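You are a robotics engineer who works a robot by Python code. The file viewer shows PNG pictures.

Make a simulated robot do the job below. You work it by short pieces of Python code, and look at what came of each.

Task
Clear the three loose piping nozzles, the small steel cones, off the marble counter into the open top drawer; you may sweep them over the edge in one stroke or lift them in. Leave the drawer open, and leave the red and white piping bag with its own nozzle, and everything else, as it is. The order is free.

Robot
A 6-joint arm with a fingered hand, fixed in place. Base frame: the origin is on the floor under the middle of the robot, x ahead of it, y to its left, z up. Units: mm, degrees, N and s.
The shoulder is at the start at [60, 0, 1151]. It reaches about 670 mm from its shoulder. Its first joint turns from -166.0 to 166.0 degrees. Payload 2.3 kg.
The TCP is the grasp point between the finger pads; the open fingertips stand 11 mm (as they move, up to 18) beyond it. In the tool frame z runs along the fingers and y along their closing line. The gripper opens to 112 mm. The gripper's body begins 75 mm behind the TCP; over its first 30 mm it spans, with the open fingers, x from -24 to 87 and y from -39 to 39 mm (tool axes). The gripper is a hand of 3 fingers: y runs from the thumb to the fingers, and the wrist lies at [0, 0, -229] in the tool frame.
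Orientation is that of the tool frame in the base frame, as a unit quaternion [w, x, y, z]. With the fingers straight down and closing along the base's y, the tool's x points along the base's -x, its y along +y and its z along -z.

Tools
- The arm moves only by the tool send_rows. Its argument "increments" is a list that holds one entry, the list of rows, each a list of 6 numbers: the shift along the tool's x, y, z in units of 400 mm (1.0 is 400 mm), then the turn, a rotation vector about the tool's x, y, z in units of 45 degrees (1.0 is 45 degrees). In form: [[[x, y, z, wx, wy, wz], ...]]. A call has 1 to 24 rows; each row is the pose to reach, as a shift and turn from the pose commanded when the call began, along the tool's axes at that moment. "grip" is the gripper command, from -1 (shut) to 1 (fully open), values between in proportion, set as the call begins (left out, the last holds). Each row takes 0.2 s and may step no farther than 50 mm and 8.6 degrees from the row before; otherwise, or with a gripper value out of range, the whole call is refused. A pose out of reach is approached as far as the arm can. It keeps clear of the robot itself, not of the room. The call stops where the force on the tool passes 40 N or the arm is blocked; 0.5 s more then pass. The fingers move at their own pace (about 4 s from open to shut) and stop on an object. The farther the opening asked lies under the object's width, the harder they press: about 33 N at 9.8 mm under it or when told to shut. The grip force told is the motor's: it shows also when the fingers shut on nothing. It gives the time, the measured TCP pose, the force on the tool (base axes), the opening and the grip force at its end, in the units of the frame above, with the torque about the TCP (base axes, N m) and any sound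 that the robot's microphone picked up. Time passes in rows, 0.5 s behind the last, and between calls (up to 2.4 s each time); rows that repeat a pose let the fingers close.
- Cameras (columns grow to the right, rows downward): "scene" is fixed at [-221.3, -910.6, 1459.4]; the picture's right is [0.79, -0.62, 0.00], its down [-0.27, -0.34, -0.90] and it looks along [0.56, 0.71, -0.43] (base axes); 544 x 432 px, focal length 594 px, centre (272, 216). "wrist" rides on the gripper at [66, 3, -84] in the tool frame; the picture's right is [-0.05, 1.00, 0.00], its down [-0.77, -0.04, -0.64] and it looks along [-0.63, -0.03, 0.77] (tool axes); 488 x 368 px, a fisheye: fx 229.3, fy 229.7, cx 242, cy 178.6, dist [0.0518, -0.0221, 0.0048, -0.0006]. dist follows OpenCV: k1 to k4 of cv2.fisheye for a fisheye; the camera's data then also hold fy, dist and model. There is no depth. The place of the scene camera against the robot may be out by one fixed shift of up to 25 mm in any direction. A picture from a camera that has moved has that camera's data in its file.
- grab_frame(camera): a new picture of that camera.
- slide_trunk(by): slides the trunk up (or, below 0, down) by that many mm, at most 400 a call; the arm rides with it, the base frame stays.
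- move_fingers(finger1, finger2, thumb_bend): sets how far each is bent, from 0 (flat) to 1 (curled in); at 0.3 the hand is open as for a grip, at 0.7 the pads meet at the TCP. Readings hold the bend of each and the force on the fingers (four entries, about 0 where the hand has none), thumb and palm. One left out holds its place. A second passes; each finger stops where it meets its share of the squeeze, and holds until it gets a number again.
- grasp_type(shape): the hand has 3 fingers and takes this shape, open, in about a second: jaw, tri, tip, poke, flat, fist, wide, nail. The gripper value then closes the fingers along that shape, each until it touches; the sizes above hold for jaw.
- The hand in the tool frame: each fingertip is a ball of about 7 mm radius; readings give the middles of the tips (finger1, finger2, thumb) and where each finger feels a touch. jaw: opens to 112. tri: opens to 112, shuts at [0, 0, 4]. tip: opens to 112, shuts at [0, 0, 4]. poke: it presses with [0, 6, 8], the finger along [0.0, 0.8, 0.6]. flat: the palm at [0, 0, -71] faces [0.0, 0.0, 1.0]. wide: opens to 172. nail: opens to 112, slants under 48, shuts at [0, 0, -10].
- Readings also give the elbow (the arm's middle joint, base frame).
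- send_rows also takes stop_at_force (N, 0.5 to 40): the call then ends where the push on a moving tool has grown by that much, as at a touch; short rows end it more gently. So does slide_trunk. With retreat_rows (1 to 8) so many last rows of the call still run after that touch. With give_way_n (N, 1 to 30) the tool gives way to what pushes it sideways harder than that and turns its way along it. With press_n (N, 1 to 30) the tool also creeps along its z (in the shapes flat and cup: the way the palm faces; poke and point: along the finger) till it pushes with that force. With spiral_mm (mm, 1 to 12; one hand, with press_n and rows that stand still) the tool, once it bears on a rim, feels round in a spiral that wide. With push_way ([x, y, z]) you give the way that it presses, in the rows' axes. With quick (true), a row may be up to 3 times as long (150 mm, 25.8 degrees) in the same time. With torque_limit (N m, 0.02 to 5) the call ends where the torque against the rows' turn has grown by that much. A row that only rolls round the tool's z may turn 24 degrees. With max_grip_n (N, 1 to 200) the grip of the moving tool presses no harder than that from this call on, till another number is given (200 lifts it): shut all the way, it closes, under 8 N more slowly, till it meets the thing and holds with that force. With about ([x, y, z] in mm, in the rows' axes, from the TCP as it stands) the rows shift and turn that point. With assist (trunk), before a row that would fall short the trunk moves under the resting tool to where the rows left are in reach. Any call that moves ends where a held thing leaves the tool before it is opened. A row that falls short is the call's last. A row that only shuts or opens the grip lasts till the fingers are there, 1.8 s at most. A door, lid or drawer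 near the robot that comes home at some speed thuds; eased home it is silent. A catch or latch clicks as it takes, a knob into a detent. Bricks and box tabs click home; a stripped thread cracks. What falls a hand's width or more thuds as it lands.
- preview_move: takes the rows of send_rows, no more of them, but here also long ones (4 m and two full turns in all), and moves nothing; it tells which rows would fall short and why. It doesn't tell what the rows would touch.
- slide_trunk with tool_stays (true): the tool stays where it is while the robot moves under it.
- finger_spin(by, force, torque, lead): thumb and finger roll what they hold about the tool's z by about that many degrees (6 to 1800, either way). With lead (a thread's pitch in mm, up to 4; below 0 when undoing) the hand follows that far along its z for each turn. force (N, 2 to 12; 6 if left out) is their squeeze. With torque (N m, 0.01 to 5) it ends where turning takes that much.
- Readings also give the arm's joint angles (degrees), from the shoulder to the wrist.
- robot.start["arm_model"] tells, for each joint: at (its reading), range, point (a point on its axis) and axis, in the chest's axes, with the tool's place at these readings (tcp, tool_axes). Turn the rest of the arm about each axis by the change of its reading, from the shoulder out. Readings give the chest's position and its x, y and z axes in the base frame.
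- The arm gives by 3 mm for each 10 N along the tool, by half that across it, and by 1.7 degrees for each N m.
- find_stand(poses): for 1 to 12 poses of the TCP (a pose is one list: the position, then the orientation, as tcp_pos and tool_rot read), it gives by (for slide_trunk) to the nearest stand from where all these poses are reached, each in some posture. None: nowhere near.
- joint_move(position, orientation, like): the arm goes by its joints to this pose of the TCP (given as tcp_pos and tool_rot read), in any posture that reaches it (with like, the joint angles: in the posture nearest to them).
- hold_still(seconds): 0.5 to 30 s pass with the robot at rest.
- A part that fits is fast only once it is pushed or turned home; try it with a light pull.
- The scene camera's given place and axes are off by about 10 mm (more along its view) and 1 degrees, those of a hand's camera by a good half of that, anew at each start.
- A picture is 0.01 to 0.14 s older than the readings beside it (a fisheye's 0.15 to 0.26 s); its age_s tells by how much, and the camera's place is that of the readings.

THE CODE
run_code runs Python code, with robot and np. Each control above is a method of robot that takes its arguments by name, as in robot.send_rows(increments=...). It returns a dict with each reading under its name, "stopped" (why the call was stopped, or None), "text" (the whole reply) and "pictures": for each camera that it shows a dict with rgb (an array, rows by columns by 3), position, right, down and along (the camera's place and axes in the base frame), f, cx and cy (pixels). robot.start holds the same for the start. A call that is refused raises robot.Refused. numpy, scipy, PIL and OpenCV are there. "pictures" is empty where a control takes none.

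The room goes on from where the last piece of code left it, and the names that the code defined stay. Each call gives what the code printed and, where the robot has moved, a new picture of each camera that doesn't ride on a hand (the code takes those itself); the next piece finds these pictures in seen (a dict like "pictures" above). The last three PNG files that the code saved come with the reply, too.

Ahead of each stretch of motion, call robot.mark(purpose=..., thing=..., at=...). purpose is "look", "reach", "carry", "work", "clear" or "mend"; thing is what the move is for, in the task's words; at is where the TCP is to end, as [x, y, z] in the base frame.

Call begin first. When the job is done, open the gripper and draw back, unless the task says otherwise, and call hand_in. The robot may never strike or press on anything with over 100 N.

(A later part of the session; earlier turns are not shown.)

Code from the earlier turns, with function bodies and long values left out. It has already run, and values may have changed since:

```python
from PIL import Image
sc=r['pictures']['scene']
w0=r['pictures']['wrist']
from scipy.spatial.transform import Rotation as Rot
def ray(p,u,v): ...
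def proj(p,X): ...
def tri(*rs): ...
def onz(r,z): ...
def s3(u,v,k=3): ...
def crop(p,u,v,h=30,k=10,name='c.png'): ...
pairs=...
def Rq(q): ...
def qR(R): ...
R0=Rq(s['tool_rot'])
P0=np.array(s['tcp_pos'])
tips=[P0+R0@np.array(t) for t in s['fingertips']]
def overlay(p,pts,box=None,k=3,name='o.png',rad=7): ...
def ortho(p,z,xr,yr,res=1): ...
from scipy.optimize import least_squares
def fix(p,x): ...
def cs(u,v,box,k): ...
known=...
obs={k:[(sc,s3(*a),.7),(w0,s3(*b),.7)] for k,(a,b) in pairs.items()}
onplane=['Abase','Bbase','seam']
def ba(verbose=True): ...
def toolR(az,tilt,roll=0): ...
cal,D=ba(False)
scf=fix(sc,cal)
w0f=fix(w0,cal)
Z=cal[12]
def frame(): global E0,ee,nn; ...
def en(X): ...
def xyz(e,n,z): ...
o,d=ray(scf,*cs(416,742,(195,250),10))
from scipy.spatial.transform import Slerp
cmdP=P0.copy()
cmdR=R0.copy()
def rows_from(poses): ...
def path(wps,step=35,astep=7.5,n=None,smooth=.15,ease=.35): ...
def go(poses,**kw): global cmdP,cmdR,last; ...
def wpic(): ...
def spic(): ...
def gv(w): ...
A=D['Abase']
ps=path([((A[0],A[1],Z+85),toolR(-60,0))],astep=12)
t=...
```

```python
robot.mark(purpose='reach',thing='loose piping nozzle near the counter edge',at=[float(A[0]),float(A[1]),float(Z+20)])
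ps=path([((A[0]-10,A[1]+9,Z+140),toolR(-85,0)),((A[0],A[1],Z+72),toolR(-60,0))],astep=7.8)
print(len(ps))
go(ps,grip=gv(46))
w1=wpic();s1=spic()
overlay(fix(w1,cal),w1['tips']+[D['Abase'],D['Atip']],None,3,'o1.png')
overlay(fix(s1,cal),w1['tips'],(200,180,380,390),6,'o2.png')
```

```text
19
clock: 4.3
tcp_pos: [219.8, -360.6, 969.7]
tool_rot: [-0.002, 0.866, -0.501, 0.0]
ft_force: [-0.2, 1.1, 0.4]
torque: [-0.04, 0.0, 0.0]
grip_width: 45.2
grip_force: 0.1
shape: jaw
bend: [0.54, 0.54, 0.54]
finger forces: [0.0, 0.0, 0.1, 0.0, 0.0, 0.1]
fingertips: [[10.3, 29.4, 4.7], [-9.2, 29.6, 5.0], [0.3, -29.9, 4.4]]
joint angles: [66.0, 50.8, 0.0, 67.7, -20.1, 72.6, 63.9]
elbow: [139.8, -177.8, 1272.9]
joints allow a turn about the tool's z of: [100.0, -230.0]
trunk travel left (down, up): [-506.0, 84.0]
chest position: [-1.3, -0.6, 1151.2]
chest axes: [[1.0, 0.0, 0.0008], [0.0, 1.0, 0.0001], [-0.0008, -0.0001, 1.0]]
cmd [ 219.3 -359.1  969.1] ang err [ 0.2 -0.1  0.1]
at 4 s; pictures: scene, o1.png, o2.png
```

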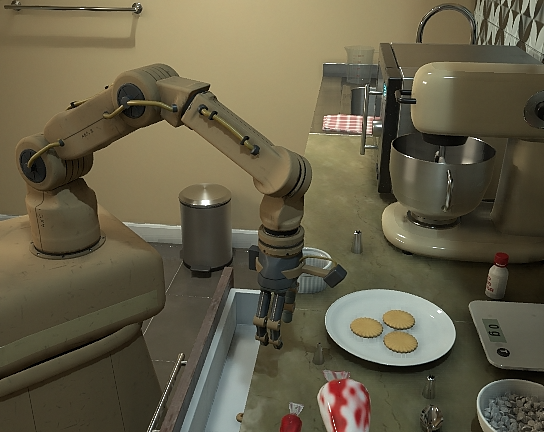

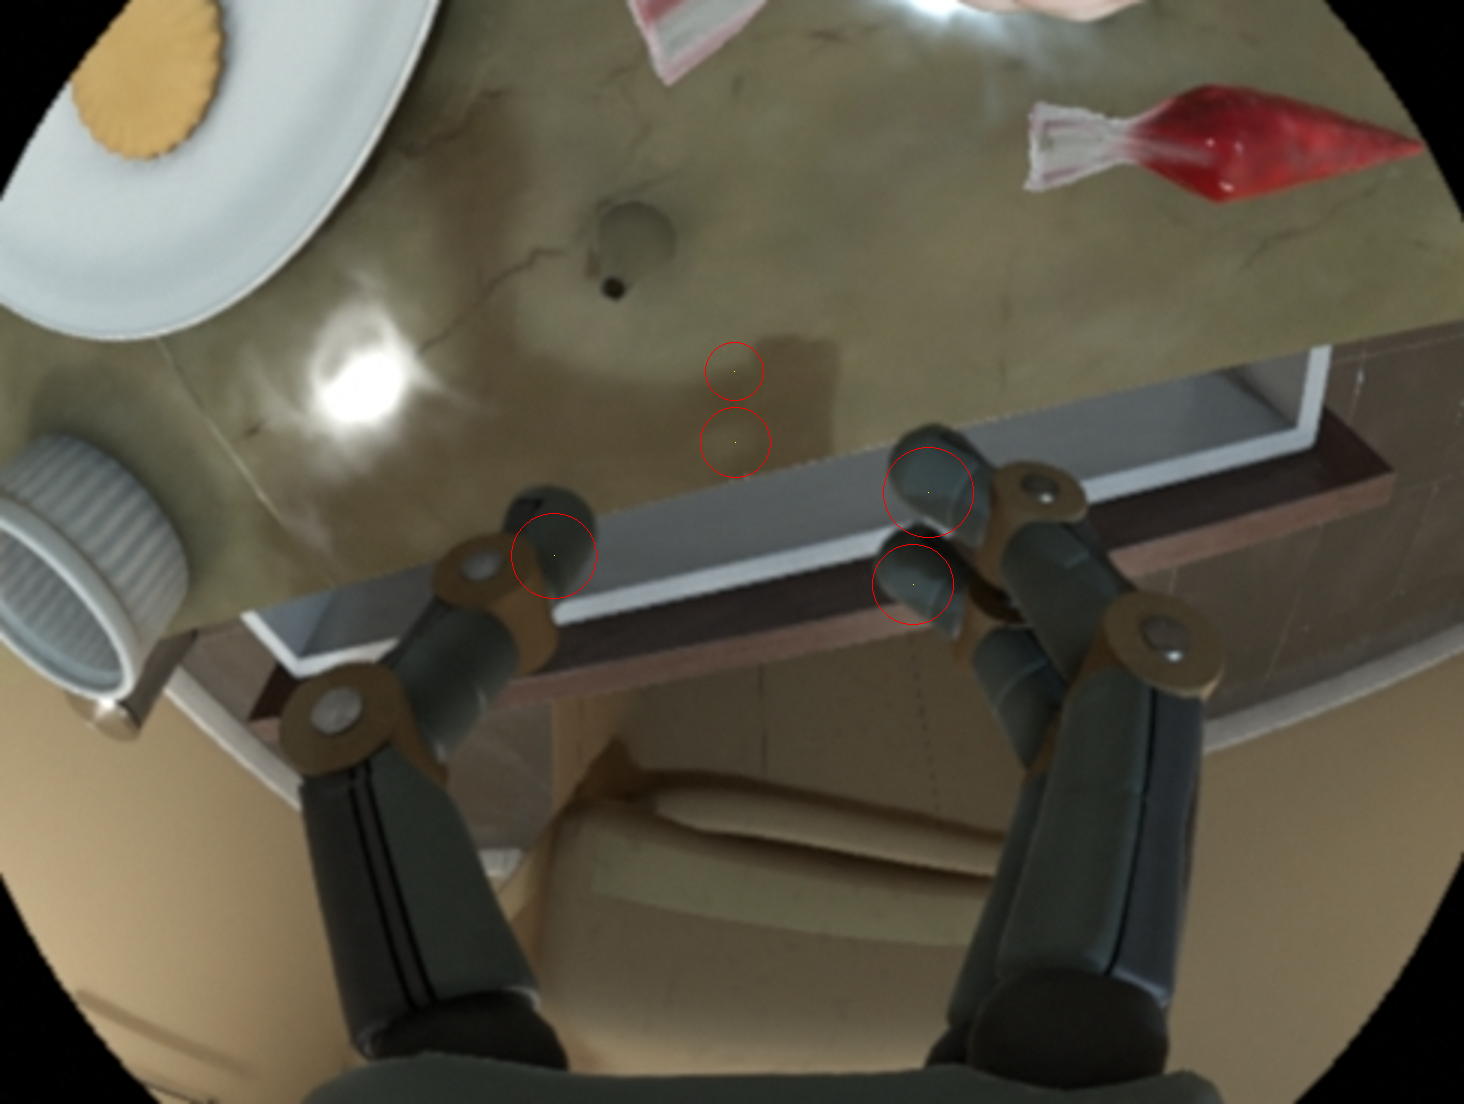

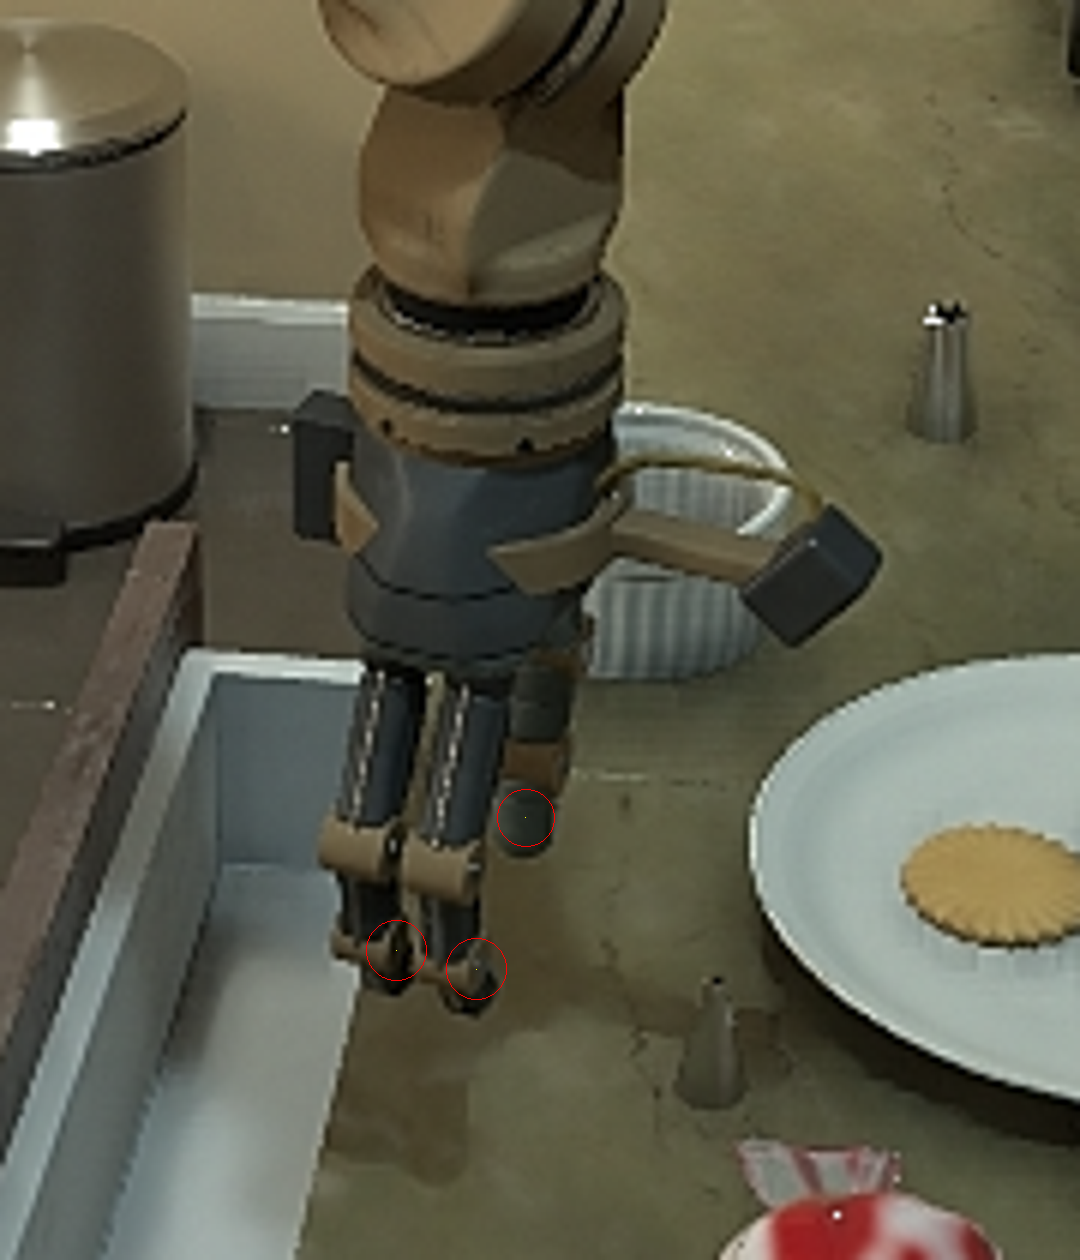

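```python
w1b=wpic();s1b=spic()
overlay(s1b,[],(270,330,390,432),10,'o1.png')
overlay(w0,[],(55,70,205,190),8,'o2.png')
overlay(w1b,[],(180,0,488,180),5,'o3.png')
```

```text
at 4 s; pictures: o1.png, o2.png, o3.png
```

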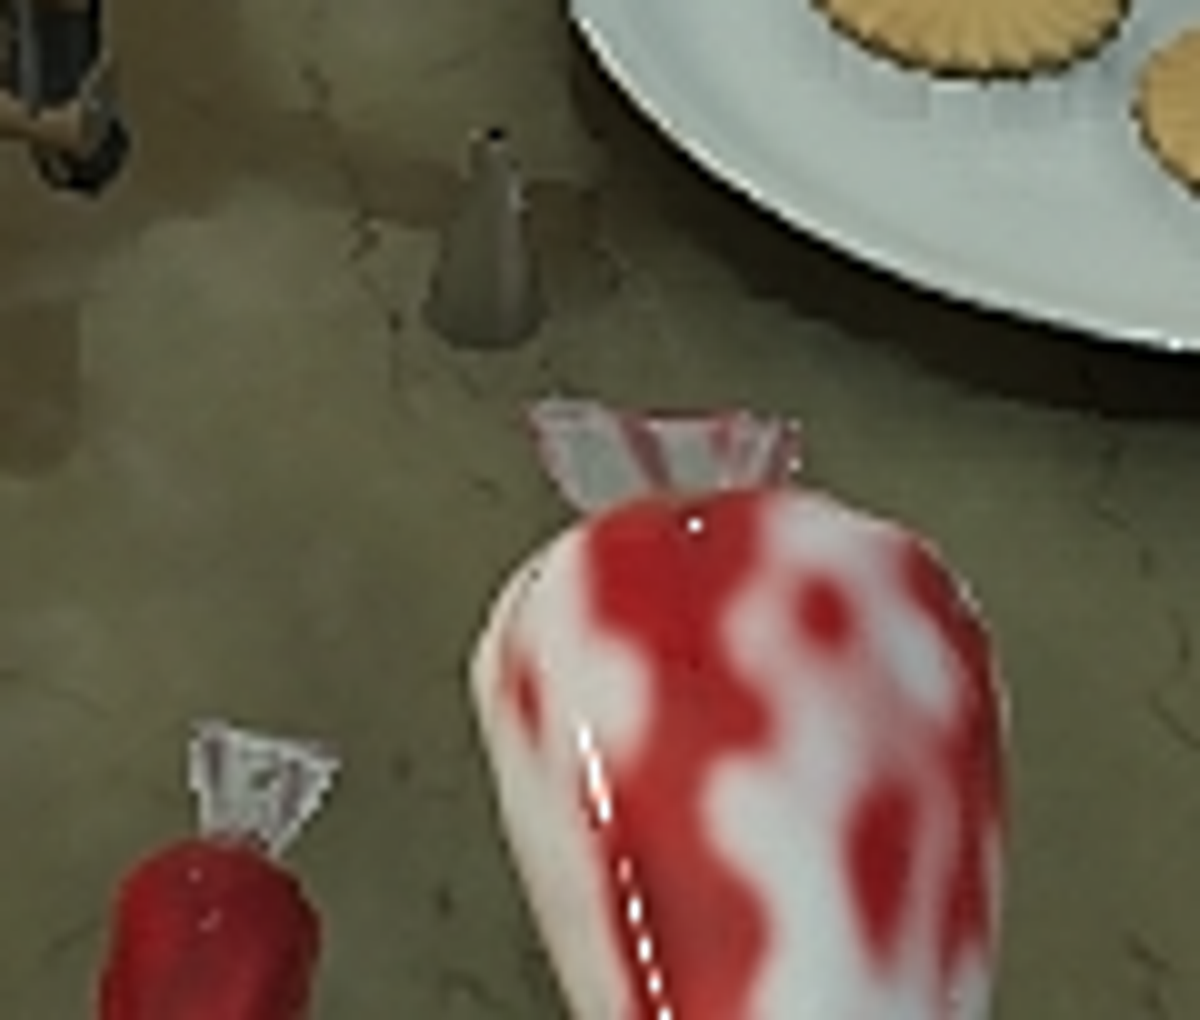

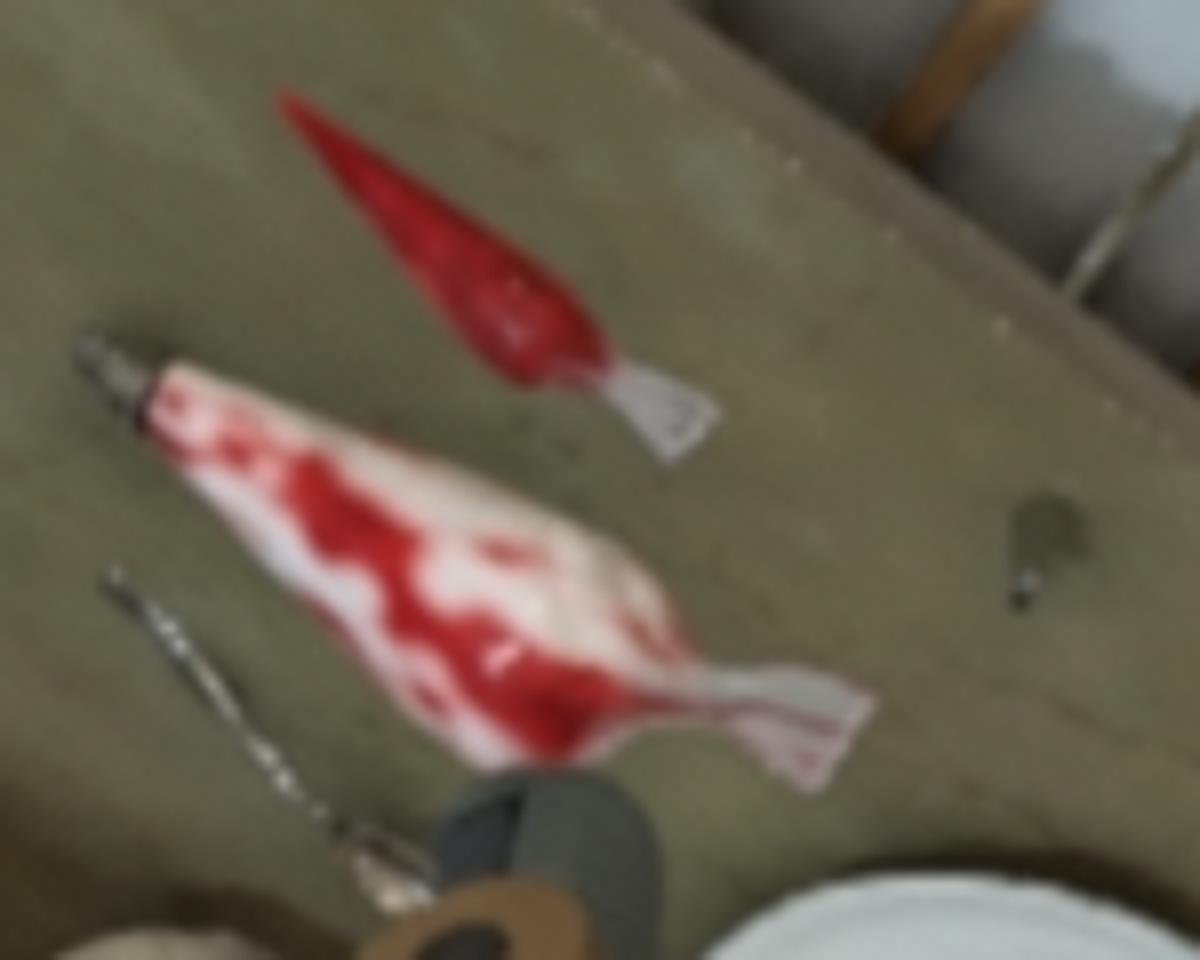

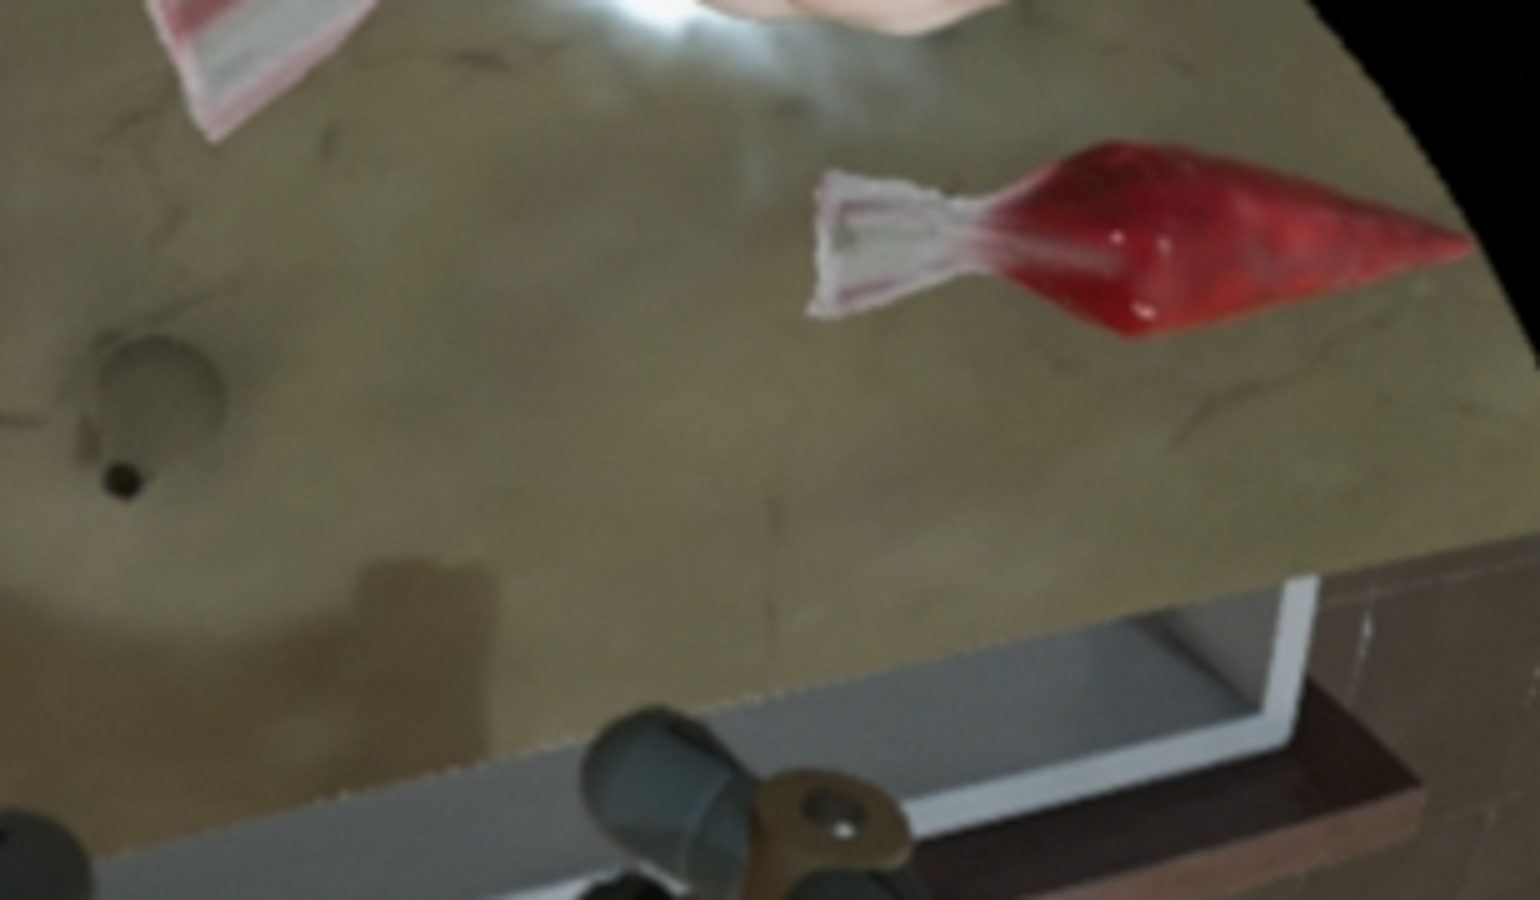

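```python
a=lambda u,v,sg=.6:(sc,cs(u,v,(270,330),10),sg)
b=lambda u,v,sg=.7:(w0,cs(u,v,(55,70),8),sg)
c=lambda u,v,sg=1.:(w1,cs(u,v,(180,0),5),sg)
obs['Ntip']=[a(495,133),c(123,481)]
obs['Nbase']=[a(485,313),c(161,398)]
obs['rt1']=[a(193,724),b(720,414),c(809,316)]
obs['rt2']=[a(340,762),b(670,463),c(827,170)]
obs['rpoint']=[b(277,90),c(1477,243,2)]
obs['pt1']=[a(528,405),b(878,701),c(213,142)]
obs['spot']=[a(487,486),c(328,143)]
obs['crack']=[a(369,238,1),(w1,s3(533,252),1.5)]
obs['inner corner'].append((w1,s3(300,660),1.))
obs['inner2']=[(w0,s3(406,9),1),c(1260,712)]
obs['cookie1'].append((w1,s3(150,65),2.5))
onplane+=['Nbase','spot','crack']
del obs['redbagtie']
known=[(p,X,uv,(2 if p is sc else 8)) for p,X,uv,sg in known]
known+=[(sc,w1['tips'][2],cs(523,828,(200,180),6),2),(sc,w1['tips'][0],cs(470,984,(200,180),6),2),(sc,w1['tips'][1],cs(388,965,(200,180),6),2),
(w1,w1['tips'][0],s3(934,470),8),(w1,w1['tips'][1],s3(917,567),8),(w1,w1['tips'][2],s3(551,531),8)]
cal,D=ba()
scf=fix(sc,cal);w0f=fix(w0,cal);Z=cal[12];frame()
print('C',onz(ray(scf,*cs(237,308,(405,365),10)),Z))
for k in D: print(k,en(D[k]))
```

```text
cal [5.2, 18.58, -0.03, 0.23, -0.95, -0.02, 2.4, -0.9, 0.81, 0.19, 0.01, -0.02, 902.71] 
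sd [4.9 5.1 4.3 0.3 0.3 0.4 1.5 1.4 1.8 0.2 0.2 0.3 2. ] cost 103.16378254014117
Atip [ 220.3 -360.6  933.9] [1.1 1.1 2. ] [array([-0.1,  0.3]), array([-0.4,  0.3])]
Abase [ 220.3 -360.6  902.6] [1.1 1.1 2. ] [array([-0.1, -0.8]), array([-0. , -0.3])]
Btip [ 563.2 -181.9  943.7] [4.8 3.5 4.1] [array([0.9, 0.5]), array([0.1, 0.6])]
Bbase [ 563.2 -181.9  902.7] [4.8 3.5 2.1] [array([-0.2, -0. ]), array([ 0.7, -1.4])]
cookie1 [ 378.5 -382.2  912.4] [2.  1.7 2.5] [array([-0.4,  0.4]), array([0.1, 0.3]), array([-2. , -1.2])]
cookie2 [ 436.8 -398.7  912.4] [2.5 2.  2.6] [array([-0.1,  0.2]), array([0. , 0.3])]
cookie3 [ 393.5 -439.2  912.3] [2.3 1.9 2.5] [array([-0.2,  0.2]), array([-0.1,  0.6])]
ramekin top [ 405.3 -208.7  946.6] [5.2 3.8 4.8] [array([-0.2,  0.3]), array([0. , 0.4])]
bottlecap [ 633.5 -444.1  981.9] [4.4 3.1 3.6] [array([-0. ,  0.1]), array([0. , 0.2])]
seam [ 304.7 -232.6  902.7] [2.8 2.6 2.1] [array([-0.2, -1. ]), array([-0.6, -0.3])]
handlehole [ 198.2 -295.4  770.3] [1.8 1.6 3.2] [array([ 0.1, -0. ]), array([ 0. , -0.1])]
inner corner [342.4 -77.3 837.9] [2.3 2.7 3.1] [array([ 0.3, -0. ]), array([0.2, 0. ]), array([0.5, 0.1])]
front outer [351.2 -27.7 869.5] [4.8 5.2 5.2] [array([ 0.2, -0.2]), array([ 0.1, -0.8])]
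front inner [365.  -35.8 867.4] [4.8 5.1 5.1] [array([ 0.1, -0.1]), array([ 0. , -0.5])]
Ntip [ 254.4 -379.9  938. ] [1.1 1.3 2.2] [array([-13.7,  -0.3]), array([-1. , -1.1])]
Nbase [ 254.4 -379.8  903.2] [1.1 1.3 2.1] [array([-13.5,   1.2]), array([-0.5, -1.8])]
rt1 [ 184.9 -430.3  903. ] [1.2 1.2 1.8] [array([1.1, 0.2]), array([ 0.8, -0.1]), array([0.5, 0.9])]
rt2 [ 194.9 -447.3  903.6] [1.2 1.2 1.8] [array([0.6, 0. ]), array([-0. , -0.2]), array([0. , 0.6])]
rpoint [  92.7 -522.3  901.3] [2.  2.3 2.6] [array([-0.2,  0. ]), array([-0.9,  0.4])]
pt1 [ 261.5 -411.4  905.9] [1.2 1.1 2.2] [array([ 0.5, -0.1]), array([-0.1, -0.4]), array([0. , 0.5])]
spot [ 249.  -417.2  902.5] [1.2 1.1 2. ] [array([ 0.8, -0.5]), array([0.6, 0.6])]
crack [ 272.8 -365.9  902.6] [1.4 1.4 2.1] [array([ 1.2, -0.6]), array([0.8, 0.8])]
inner2 [ -24.1 -436.   833. ] [2.5 2.  2.9] [array([-0.2, -0. ]), array([-0.2,  0. ])]
[array([-1.5,  0. ]), array([-0.3,  0.1]), array([-1.3, -0.1]), array([-2.2, -5.3]), array([-2.7, -3.1]), array([ 3.2, -3.9]), array([-0.7,  0.2]), array([-0.4, -0.5]), array([-0.1, -0.5]), array([-3.2,  2.9]), array([-2.3,  1. ]), array([2.5, 3.6])]
C [ 342.  -534.1  902.7]
Atip [-147.2   30.9  933.9]
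Abase [-147.2   30.9  902.6]
Btip [222.2 145.2 943.7]
Bbase [222.2 145.2 902.7]
cookie1 [-49.9 157.6 912.4]
cookie2 [-20.1 210.4 912.4]
cookie3 [-79.4 208.7 912.3]
ramekin top [ 91.2  53.2 946.6]
bottlecap [ 87.7 381.  981.9]
seam [  2.9  -0.6 902.7]
handlehole [-116.9  -30.9  770.3]
inner corner [139.  -84.5 837.9]
front outer [ 180.1 -113.5  869.5]
front inner [184.2 -98.1 867.4]
Ntip [-136.5   68.6  938. ]
Nbase [-136.4   68.6  903.2]
rt1 [-221.3   55.5  903. ]
rt2 [-226.2   74.7  903.6]
rpoint [-351.6   56.   901.3]
pt1 [-153.6   96.   905.9]
spot [-166.6   91.3  902.5]
crack [-113.6   71.7  902.6]
inner2 [-373.8  -87.4  833. ]
at 4 s; pictures: none, as the robot has not moved
```

```python
print(w1b['age_s'],s1b['age_s'],en(onz(ray(scf,*obs['Nbase'][0][1]),Z)))
last=robot.hold_still(seconds=0.6);print(last['text'])
w2=wpic();s2=spic()
overlay(s2,[],(270,330,390,432),10,'o1.png')
overlay(w2,[],(120,0,300,150),7,'o3.png')
```

```text
0.194 0.067 [-130.3   88.   902.7]
clock: 5.0
tcp_pos: [219.8, -360.7, 969.9]
tool_rot: [-0.001, 0.865, -0.502, -0.001]
ft_force: [-1.1, 0.6, 0.2]
mean force: [0.33, 0.0, -0.22]
torque: [0.01, 0.01, 0.0]
grip_width: 45.2
grip_force: 0.0
shape: jaw
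bend: [0.54, 0.54, 0.54]
finger forces: [0.1, 0.1, 0.0, 0.1, 0.0, 0.0]
fingertips: [[10.3, 29.4, 4.7], [-9.2, 29.6, 5.0], [0.3, -29.9, 4.4]]
joint angles: [66.1, 50.8, 0.0, 67.8, -20.1, 72.5, 64.0]
elbow: [139.8, -177.8, 1272.9]
trunk travel left (down, up): [-506.0, 84.0]
chest position: [-1.3, -0.6, 1151.2]
chest axes: [[1.0, 0.0, 0.0008], [0.0, 1.0, 0.0001], [-0.0008, -0.0001, 1.0]]
at 5 s; pictures: scene, o1.png, o3.png
```

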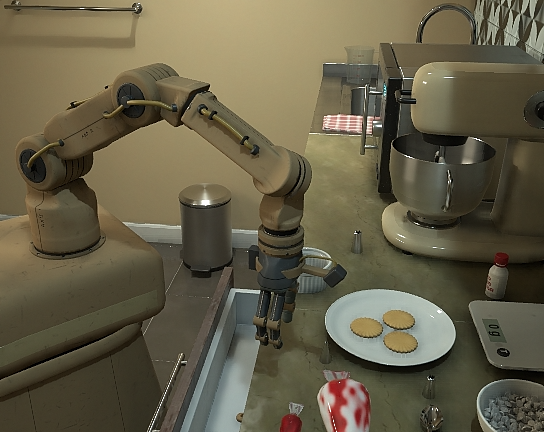

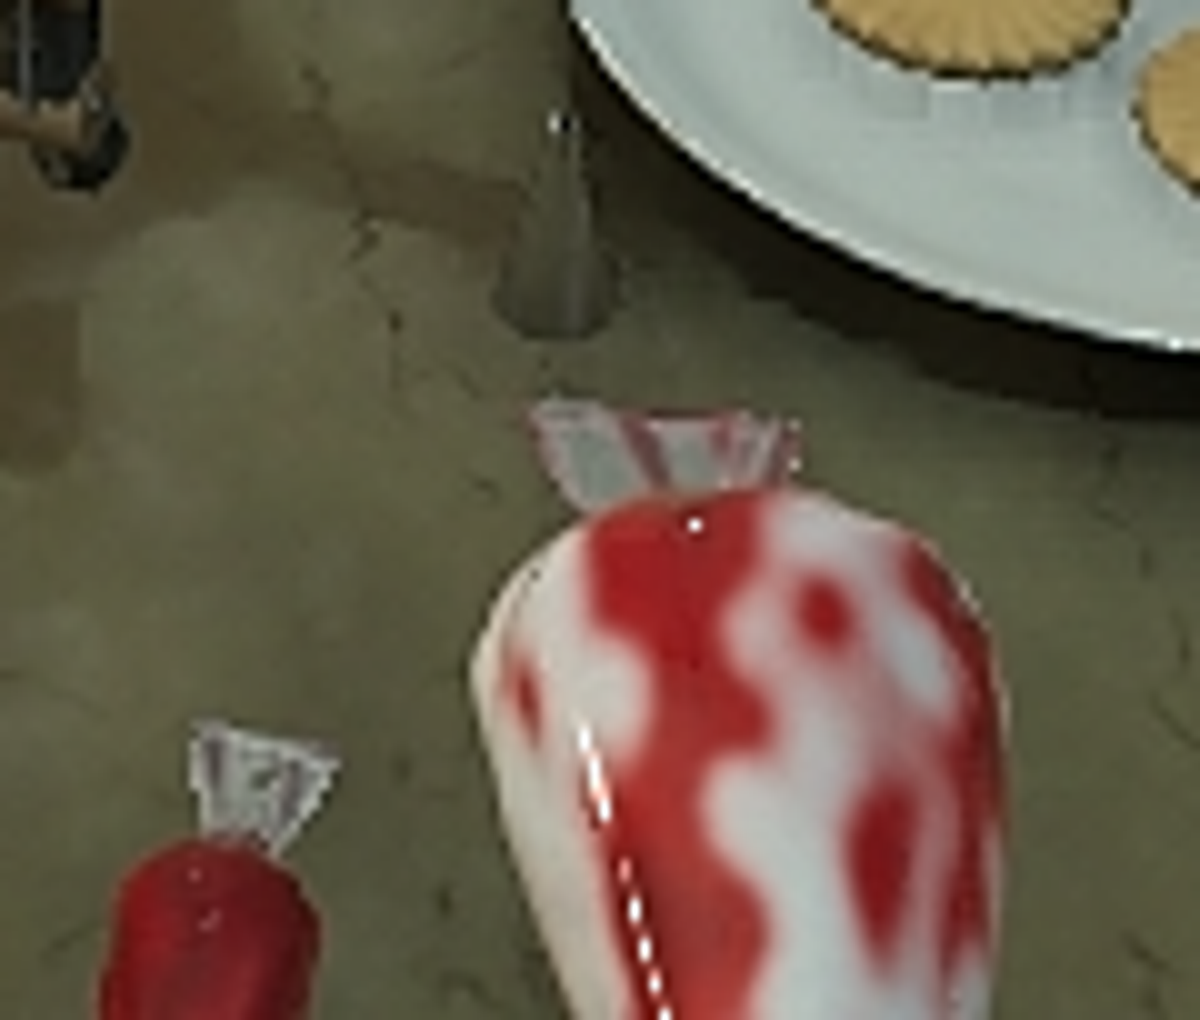

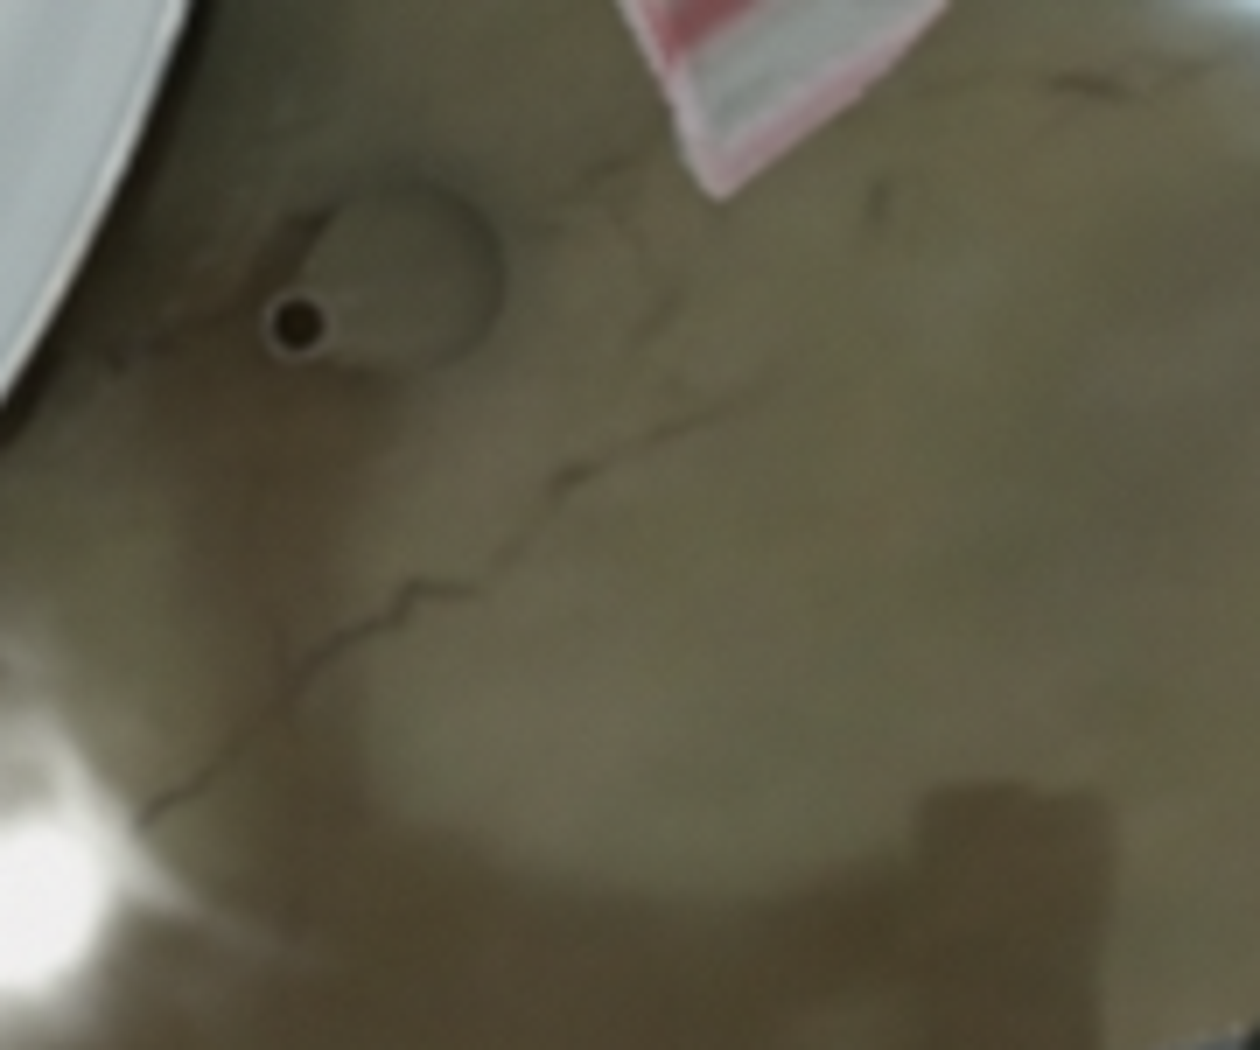

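```python
c2=lambda u,v,sg=1.:(w2,cs(u,v,(120,0),7),sg)
obs['Ntip']=[a(562,121),c2(298,324)]
obs['Nbase']=[a(556,303),c2(408,278)]
cal,D=ba()
scf=fix(sc,cal);w0f=fix(w0,cal);Z=cal[12];frame()
C=onz(ray(scf,*cs(237,308,(405,365),10)),Z);N=D['Nbase'];B=D['Bbase']
print('C',C)
w2f=fix(w2,cal)
# plate rim: circle fit from three views
rim=[(scf,s3(*p)) for p in[(975,965),(1000,912),(1150,866),(1300,908),(1368,1000),(1320,1072),(1200,1098),(1050,1058)]]+[(w2f,s3(*p)) for p in[(440,3),(385,140),(300,250),(200,325),(115,340),(5,308)]]+[(w0f,s3(*p)) for p in[(414,600),(500,537),(674,650),(585,720)]]
f=lambda x:[np.linalg.norm(onz(ray(p,*uv),x[2])[:2]-x[:2])-x[3] for p,uv in rim]
pl=least_squares(f,[405,-405,920,100]);print('plate',pl.x,pl.fun,'gap',np.linalg.norm(pl.x[:2]-N[:2])-pl.x[3],np.linalg.norm(pl.x[:2]-C[:2])-pl.x[3])
Image.fromarray(np.hstack([ortho(fix(s2,cal),Z,(100,500),(-680,-280),.5),ortho(w0f,Z,(100,500),(-680,-280),.5)])).save('o3.png')
```

```text
cal [5.9, 17.11, 1.91, 0.23, -0.74, -0.06, 1.33, -0.65, 0.66, 0.21, 0.21, -0.08, 899.89] 
sd [5.  5.1 4.2 0.3 0.3 0.4 1.5 1.3 1.7 0.2 0.2 0.3 2. ] cost 10.738228558018449
Atip [ 221.2 -360.4  932.2] [1.1 1.  2. ] [array([-0.1,  0.3]), array([-0.3,  0.5])]
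Abase [ 221.2 -360.4  899.9] [1. 1. 2.] [array([ 0. , -0.3]), array([ 0.2, -0.4])]
Btip [ 565.4 -181.1  940.8] [4.7 3.5 4.1] [array([0.8, 0.6]), array([0. , 0.7])]
Bbase [ 565.4 -181.1  899.9] [4.7 3.5 2.1] [array([-0.3, -0.1]), array([ 0.7, -1.2])]
cookie1 [ 380.1 -381.8  909.9] [2.1 1.7 2.5] [array([-0.5,  0.3]), array([0.2, 0.3]), array([-1.4, -2.5])]
cookie2 [ 438.4 -398.8  909.9] [2.5 2.  2.5] [array([-0.1,  0.2]), array([-0. ,  0.3])]
cookie3 [ 395.  -439.3  909.9] [2.3 1.9 2.5] [array([-0.2,  0.3]), array([-0.1,  0.6])]
ramekin top [ 407.1 -207.9  944.2] [5.3 3.9 4.8] [array([-0.2,  0.4]), array([0. , 0.5])]
bottlecap [ 636.7 -444.2  978.6] [4.4 3.1 3.5] [array([-0. ,  0.1]), array([0. , 0.2])]
seam [ 306.2 -231.7  899.9] [2.8 2.6 2.1] [array([-0.1, -0.7]), array([-0.4, -0.2])]
handlehole [ 198.2 -295.2  768.5] [1.8 1.6 3.2] [array([ 0., -0.]), array([ 0., -0.])]
inner corner [342.2 -77.  836.8] [2.3 2.7 3.1] [array([ 0. , -0.1]), array([0. , 0.1]), array([ 0.3, -0.2])]
front outer [352.5 -26.3 867.1] [4.8 5.2 5.2] [array([ 0.2, -0.2]), array([ 0.1, -0.6])]
front inner [366.2 -34.4 864.9] [4.8 5.1 5.1] [array([ 0.1, -0.1]), array([ 0. , -0.3])]
Ntip [ 283.8 -393.1  932.6] [1.3 1.1 2.2] [array([0.4, 0.1]), array([-0.2,  0.3])]
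Nbase [ 283.9 -393.1  899.9] [1.3 1.1 2.1] [array([-0.,  0.]), array([0.3, 0.1])]
rt1 [ 184.5 -430.3  902.4] [1.1 1.1 1.8] [array([ 0.6, -0. ]), array([ 0.6, -0.3]), array([0.4, 0.3])]
rt2 [ 194.6 -447.5  902.9] [1.2 1.2 1.9] [array([ 0. , -0.2]), array([-0.2, -0.5]), array([-0.2, -0.1])]
rpoint [  92.7 -521.8  901.7] [2.  2.3 2.6] [array([-0.2,  0.1]), array([-1. ,  0.5])]
pt1 [ 261.4 -411.2  904.6] [1.2 1.1 2.2] [array([-0. , -0.2]), array([-0.2, -0.6]), array([-0.2, -0.2])]
spot [ 248.9 -416.9  899.9] [1.2 1.1 2. ] [array([0.1, 0. ]), array([0. , 0.1])]
crack [ 273.1 -364.7  899.9] [1.4 1.4 2.1] [array([ 0.4, -0.3]), array([0.3, 0.3])]
inner2 [ -24.4 -436.2  832.6] [2.5 2.  2.9] [array([-0.2, -0. ]), array([-0.1,  0. ])]
[array([-2.1,  0.3]), array([-0.9,  0.4]), array([-2.1,  0.2]), array([-2.3, -6.4]), array([-2.8, -3.9]), array([ 2.2, -5. ]), array([-1.1, -0.4]), array([-0.9, -1.1]), array([-0.5, -1. ]), array([-3.6,  1.7]), array([-2.7,  0.2]), array([1.5, 2.5])]
C [ 343.8 -534.2  899.9]
plate [ 405.1 -407.6  921.   100.9] [-0.5 -2.6  0.5  0.4 -1.5 -0.8  0.9  0.4 -0.5  0.7 -0.2  0.3 -0.4  1.1
  0.1  1.2  0.1  0.9] gap 21.171424172809225 39.7906193447881
at 5 s; pictures: o3.png
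```

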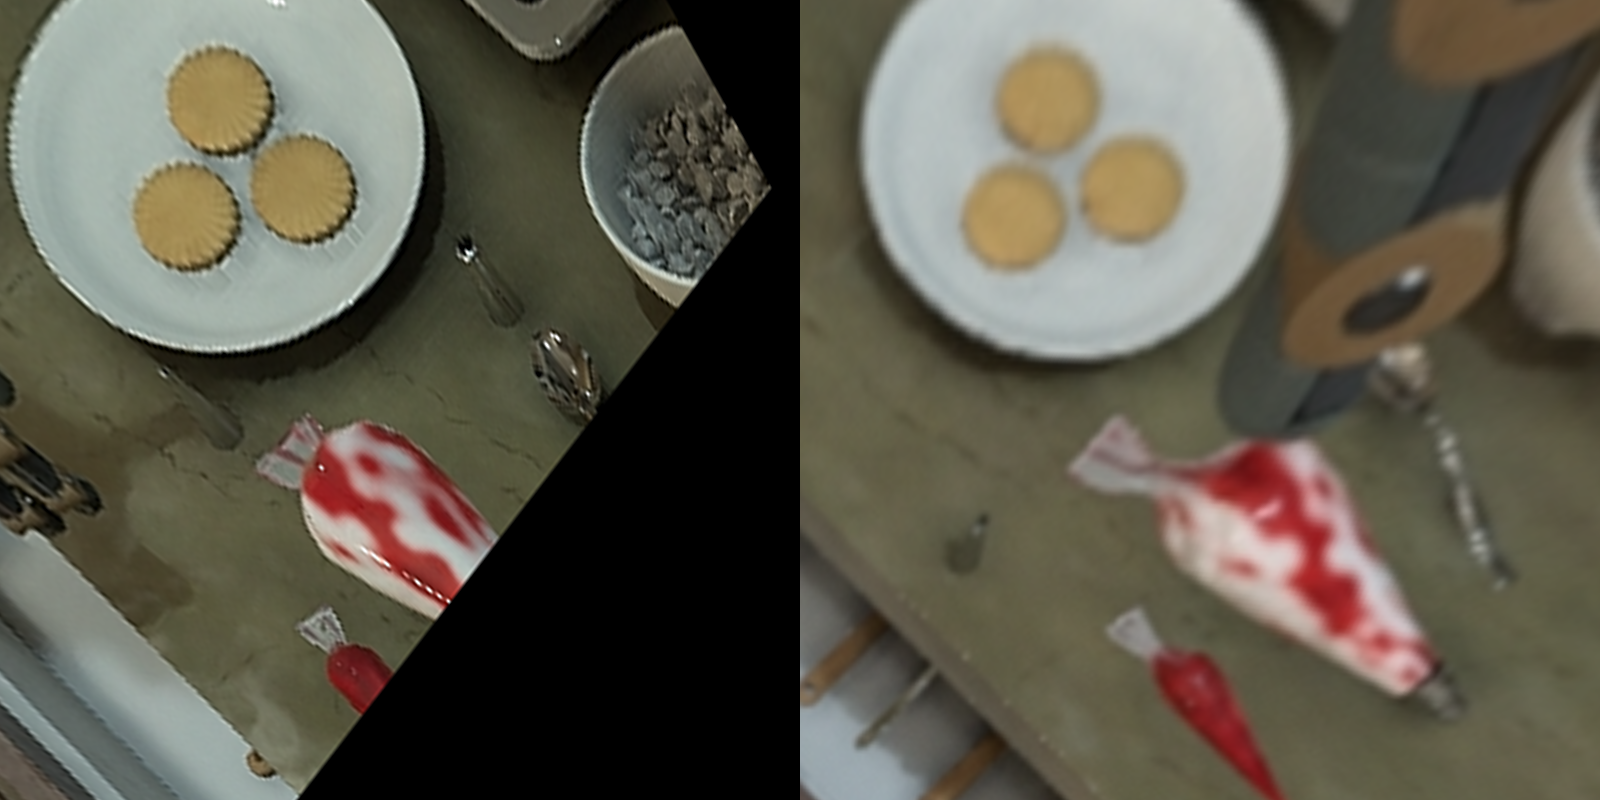

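```python
def graspP(X,R,h,dy=2): return np.array([X[0],X[1],Z+h])-R@np.array([0.4,dy,5])
for t in(8,10,12,14):
    R=toolR(-26,t);P=graspP(N,R,13)
    ps=path([(P+[0,0,48],R),(P,R)],step=18,astep=7,smooth=.12)
    print(t,P,len(ps),robot.preview_move(increments=[rows_from(ps)])['text'])
for t in(48,50,52,54,56,58,60):
    R=toolR(-62,t);P=graspP(C,R,17)
    print('C',t,robot.preview_move(increments=[rows_from([(P+[-40,70,60],R),(P+[0,0,30],R),(P,R)])])['text'])
```

```text
8 [ 283.7 -390.9  917.8] 10 every row is in reach
fingertips at the last pose, as now bent (base frame): [[282.0, -424.0, 913.0], [264.0, -415.0, 911.0], [299.0, -366.0, 913.0]]
10 [ 283.6 -390.8  917.7] 10 every row is in reach
fingertips at the last pose, as now bent (base frame): [[282.0, -424.0, 914.0], [264.0, -415.0, 910.0], [299.0, -366.0, 913.0]]
12 [ 283.4 -390.7  917.7] 10 every row is in reach
fingertips at the last pose, as now bent (base frame): [[281.0, -424.0, 914.0], [264.0, -415.0, 910.0], [299.0, -366.0, 913.0]]
14 [ 283.3 -390.7  917.6] 10 every row is in reach
fingertips at the last pose, as now bent (base frame): [[281.0, -424.0, 914.0], [264.0, -416.0, 910.0], [299.0, -366.0, 913.0]]
C 48 every row is in reach
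fingertips at the last pose, as now bent (base frame): [[324.0, -555.0, 923.0], [317.0, -543.0, 908.0], [373.0, -520.0, 916.0]]
C 50 every row is in reach
fingertips at the last pose, as now bent (base frame): [[324.0, -554.0, 923.0], [317.0, -543.0, 908.0], [373.0, -520.0, 916.0]]
C 52 would fall short: row 1 (row 1: the arm can't take that pose from this posture; short by 30.0 mm and 12.0 degrees; another posture of the arm reaches the last pose; with assist the robot looks for a place from which the rows are in reach)
fingertips at the last pose, as now bent (base frame): [[323.0, -554.0, 924.0], [318.0, -543.0, 908.0], [373.0, -520.0, 916.0]]
C 54 every row is in reach
fingertips at the last pose, as now bent (base frame): [[323.0, -554.0, 924.0], [318.0, -544.0, 908.0], [373.0, -520.0, 916.0]]
C 56 would fall short: row 1, 2 (row 1: the arm can't take that pose from this posture; short by 41.0 mm and 18.0 degrees; another posture of the arm reaches the last pose; with assist the robot looks for a place from which the rows are in reach)
fingertips at the last pose, as now bent (base frame): [[323.0, -554.0, 924.0], [318.0, -544.0, 907.0], [373.0, -520.0, 916.0]]
C 58 would fall short: row 1, 2, 3 (row 1: the arm can't take that pose from this posture; short by 43.0 mm and 20.0 degrees; another posture of the arm reaches the last pose; with assist the robot looks for a place from which the rows are in reach)
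fingertips at the last pose, as now bent (base frame): [[323.0, -553.0, 924.0], [318.0, -544.0, 907.0], [373.0, -520.0, 916.0]]
C 60 would fall short: row 1, 2, 3 (row 1: the arm can't take that pose from this posture; short by 48.0 mm and 22.0 degrees; another posture of the arm reaches the last pose; with assist the robot looks for a place from which the rows are in reach)
fingertips at the last pose, as now bent (base frame): [[323.0, -553.0, 924.0], [318.0, -544.0, 907.0], [373.0, -520.0, 916.0]]
at 5 s; pictures: scene
```

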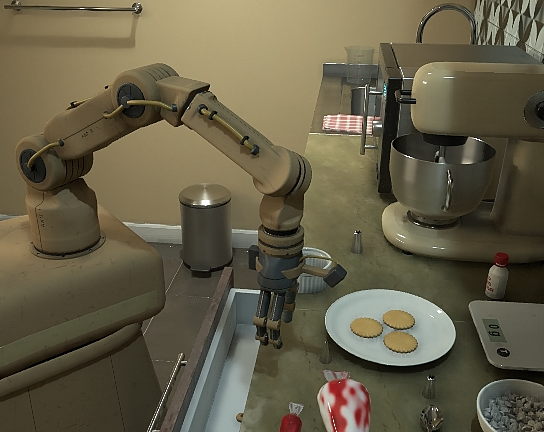

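```python
RA=toolR(-26,11);PA=graspP(N,RA,13)
robot.mark(purpose='reach',thing='loose piping nozzle beside the plate',at=PA.tolist())
ps=path([(PA+[0,0,48],RA),(PA+[0,0,5],RA)],step=18,astep=7,smooth=.12)
go(ps,grip=gv(34))
w3=wpic();s3_=spic()
overlay(fix(w3,cal),w3['tips']+[D['Nbase'],D['Ntip']],(100,70,400,290),5,'o1.png')
overlay(fix(s3_,cal),w3['tips'],(260,280,400,400),8,'o2.png')
```

```text
clock: 7.1
tcp_pos: [285.1, -392.8, 921.5]
tool_rot: [0.021, 0.97, -0.223, 0.093]
ft_force: [0.4, 0.2, -0.2]
torque: [0.03, 0.0, 0.02]
grip_width: 32.9
grip_force: 0.0
shape: jaw
bend: [0.58, 0.58, 0.58]
finger forces: [0.0, 0.0, 0.0, 0.1, 0.0, 0.0]
fingertips: [[9.6, 24.2, 4.5], [-9.9, 23.9, 3.8], [-0.7, -24.1, 3.6]]
joint angles: [63.5, 63.9, 0.0, 55.5, -8.0, 61.2, 31.2]
elbow: [157.0, -193.7, 1223.9]
joints allow a turn about the tool's z of: [140.0, -200.0]
trunk travel left (down, up): [-506.0, 84.0]
chest position: [-1.1, -0.7, 1151.2]
chest axes: [[1.0, 0.0, 0.0006], [0.0, 1.0, 0.0002], [-0.0006, -0.0002, 1.0]]
cmd [ 283.5 -390.8  922.7] ang err [ 0.1 -0.1 -0.1]
at 7 s; pictures: scene, o1.png, o2.png
```

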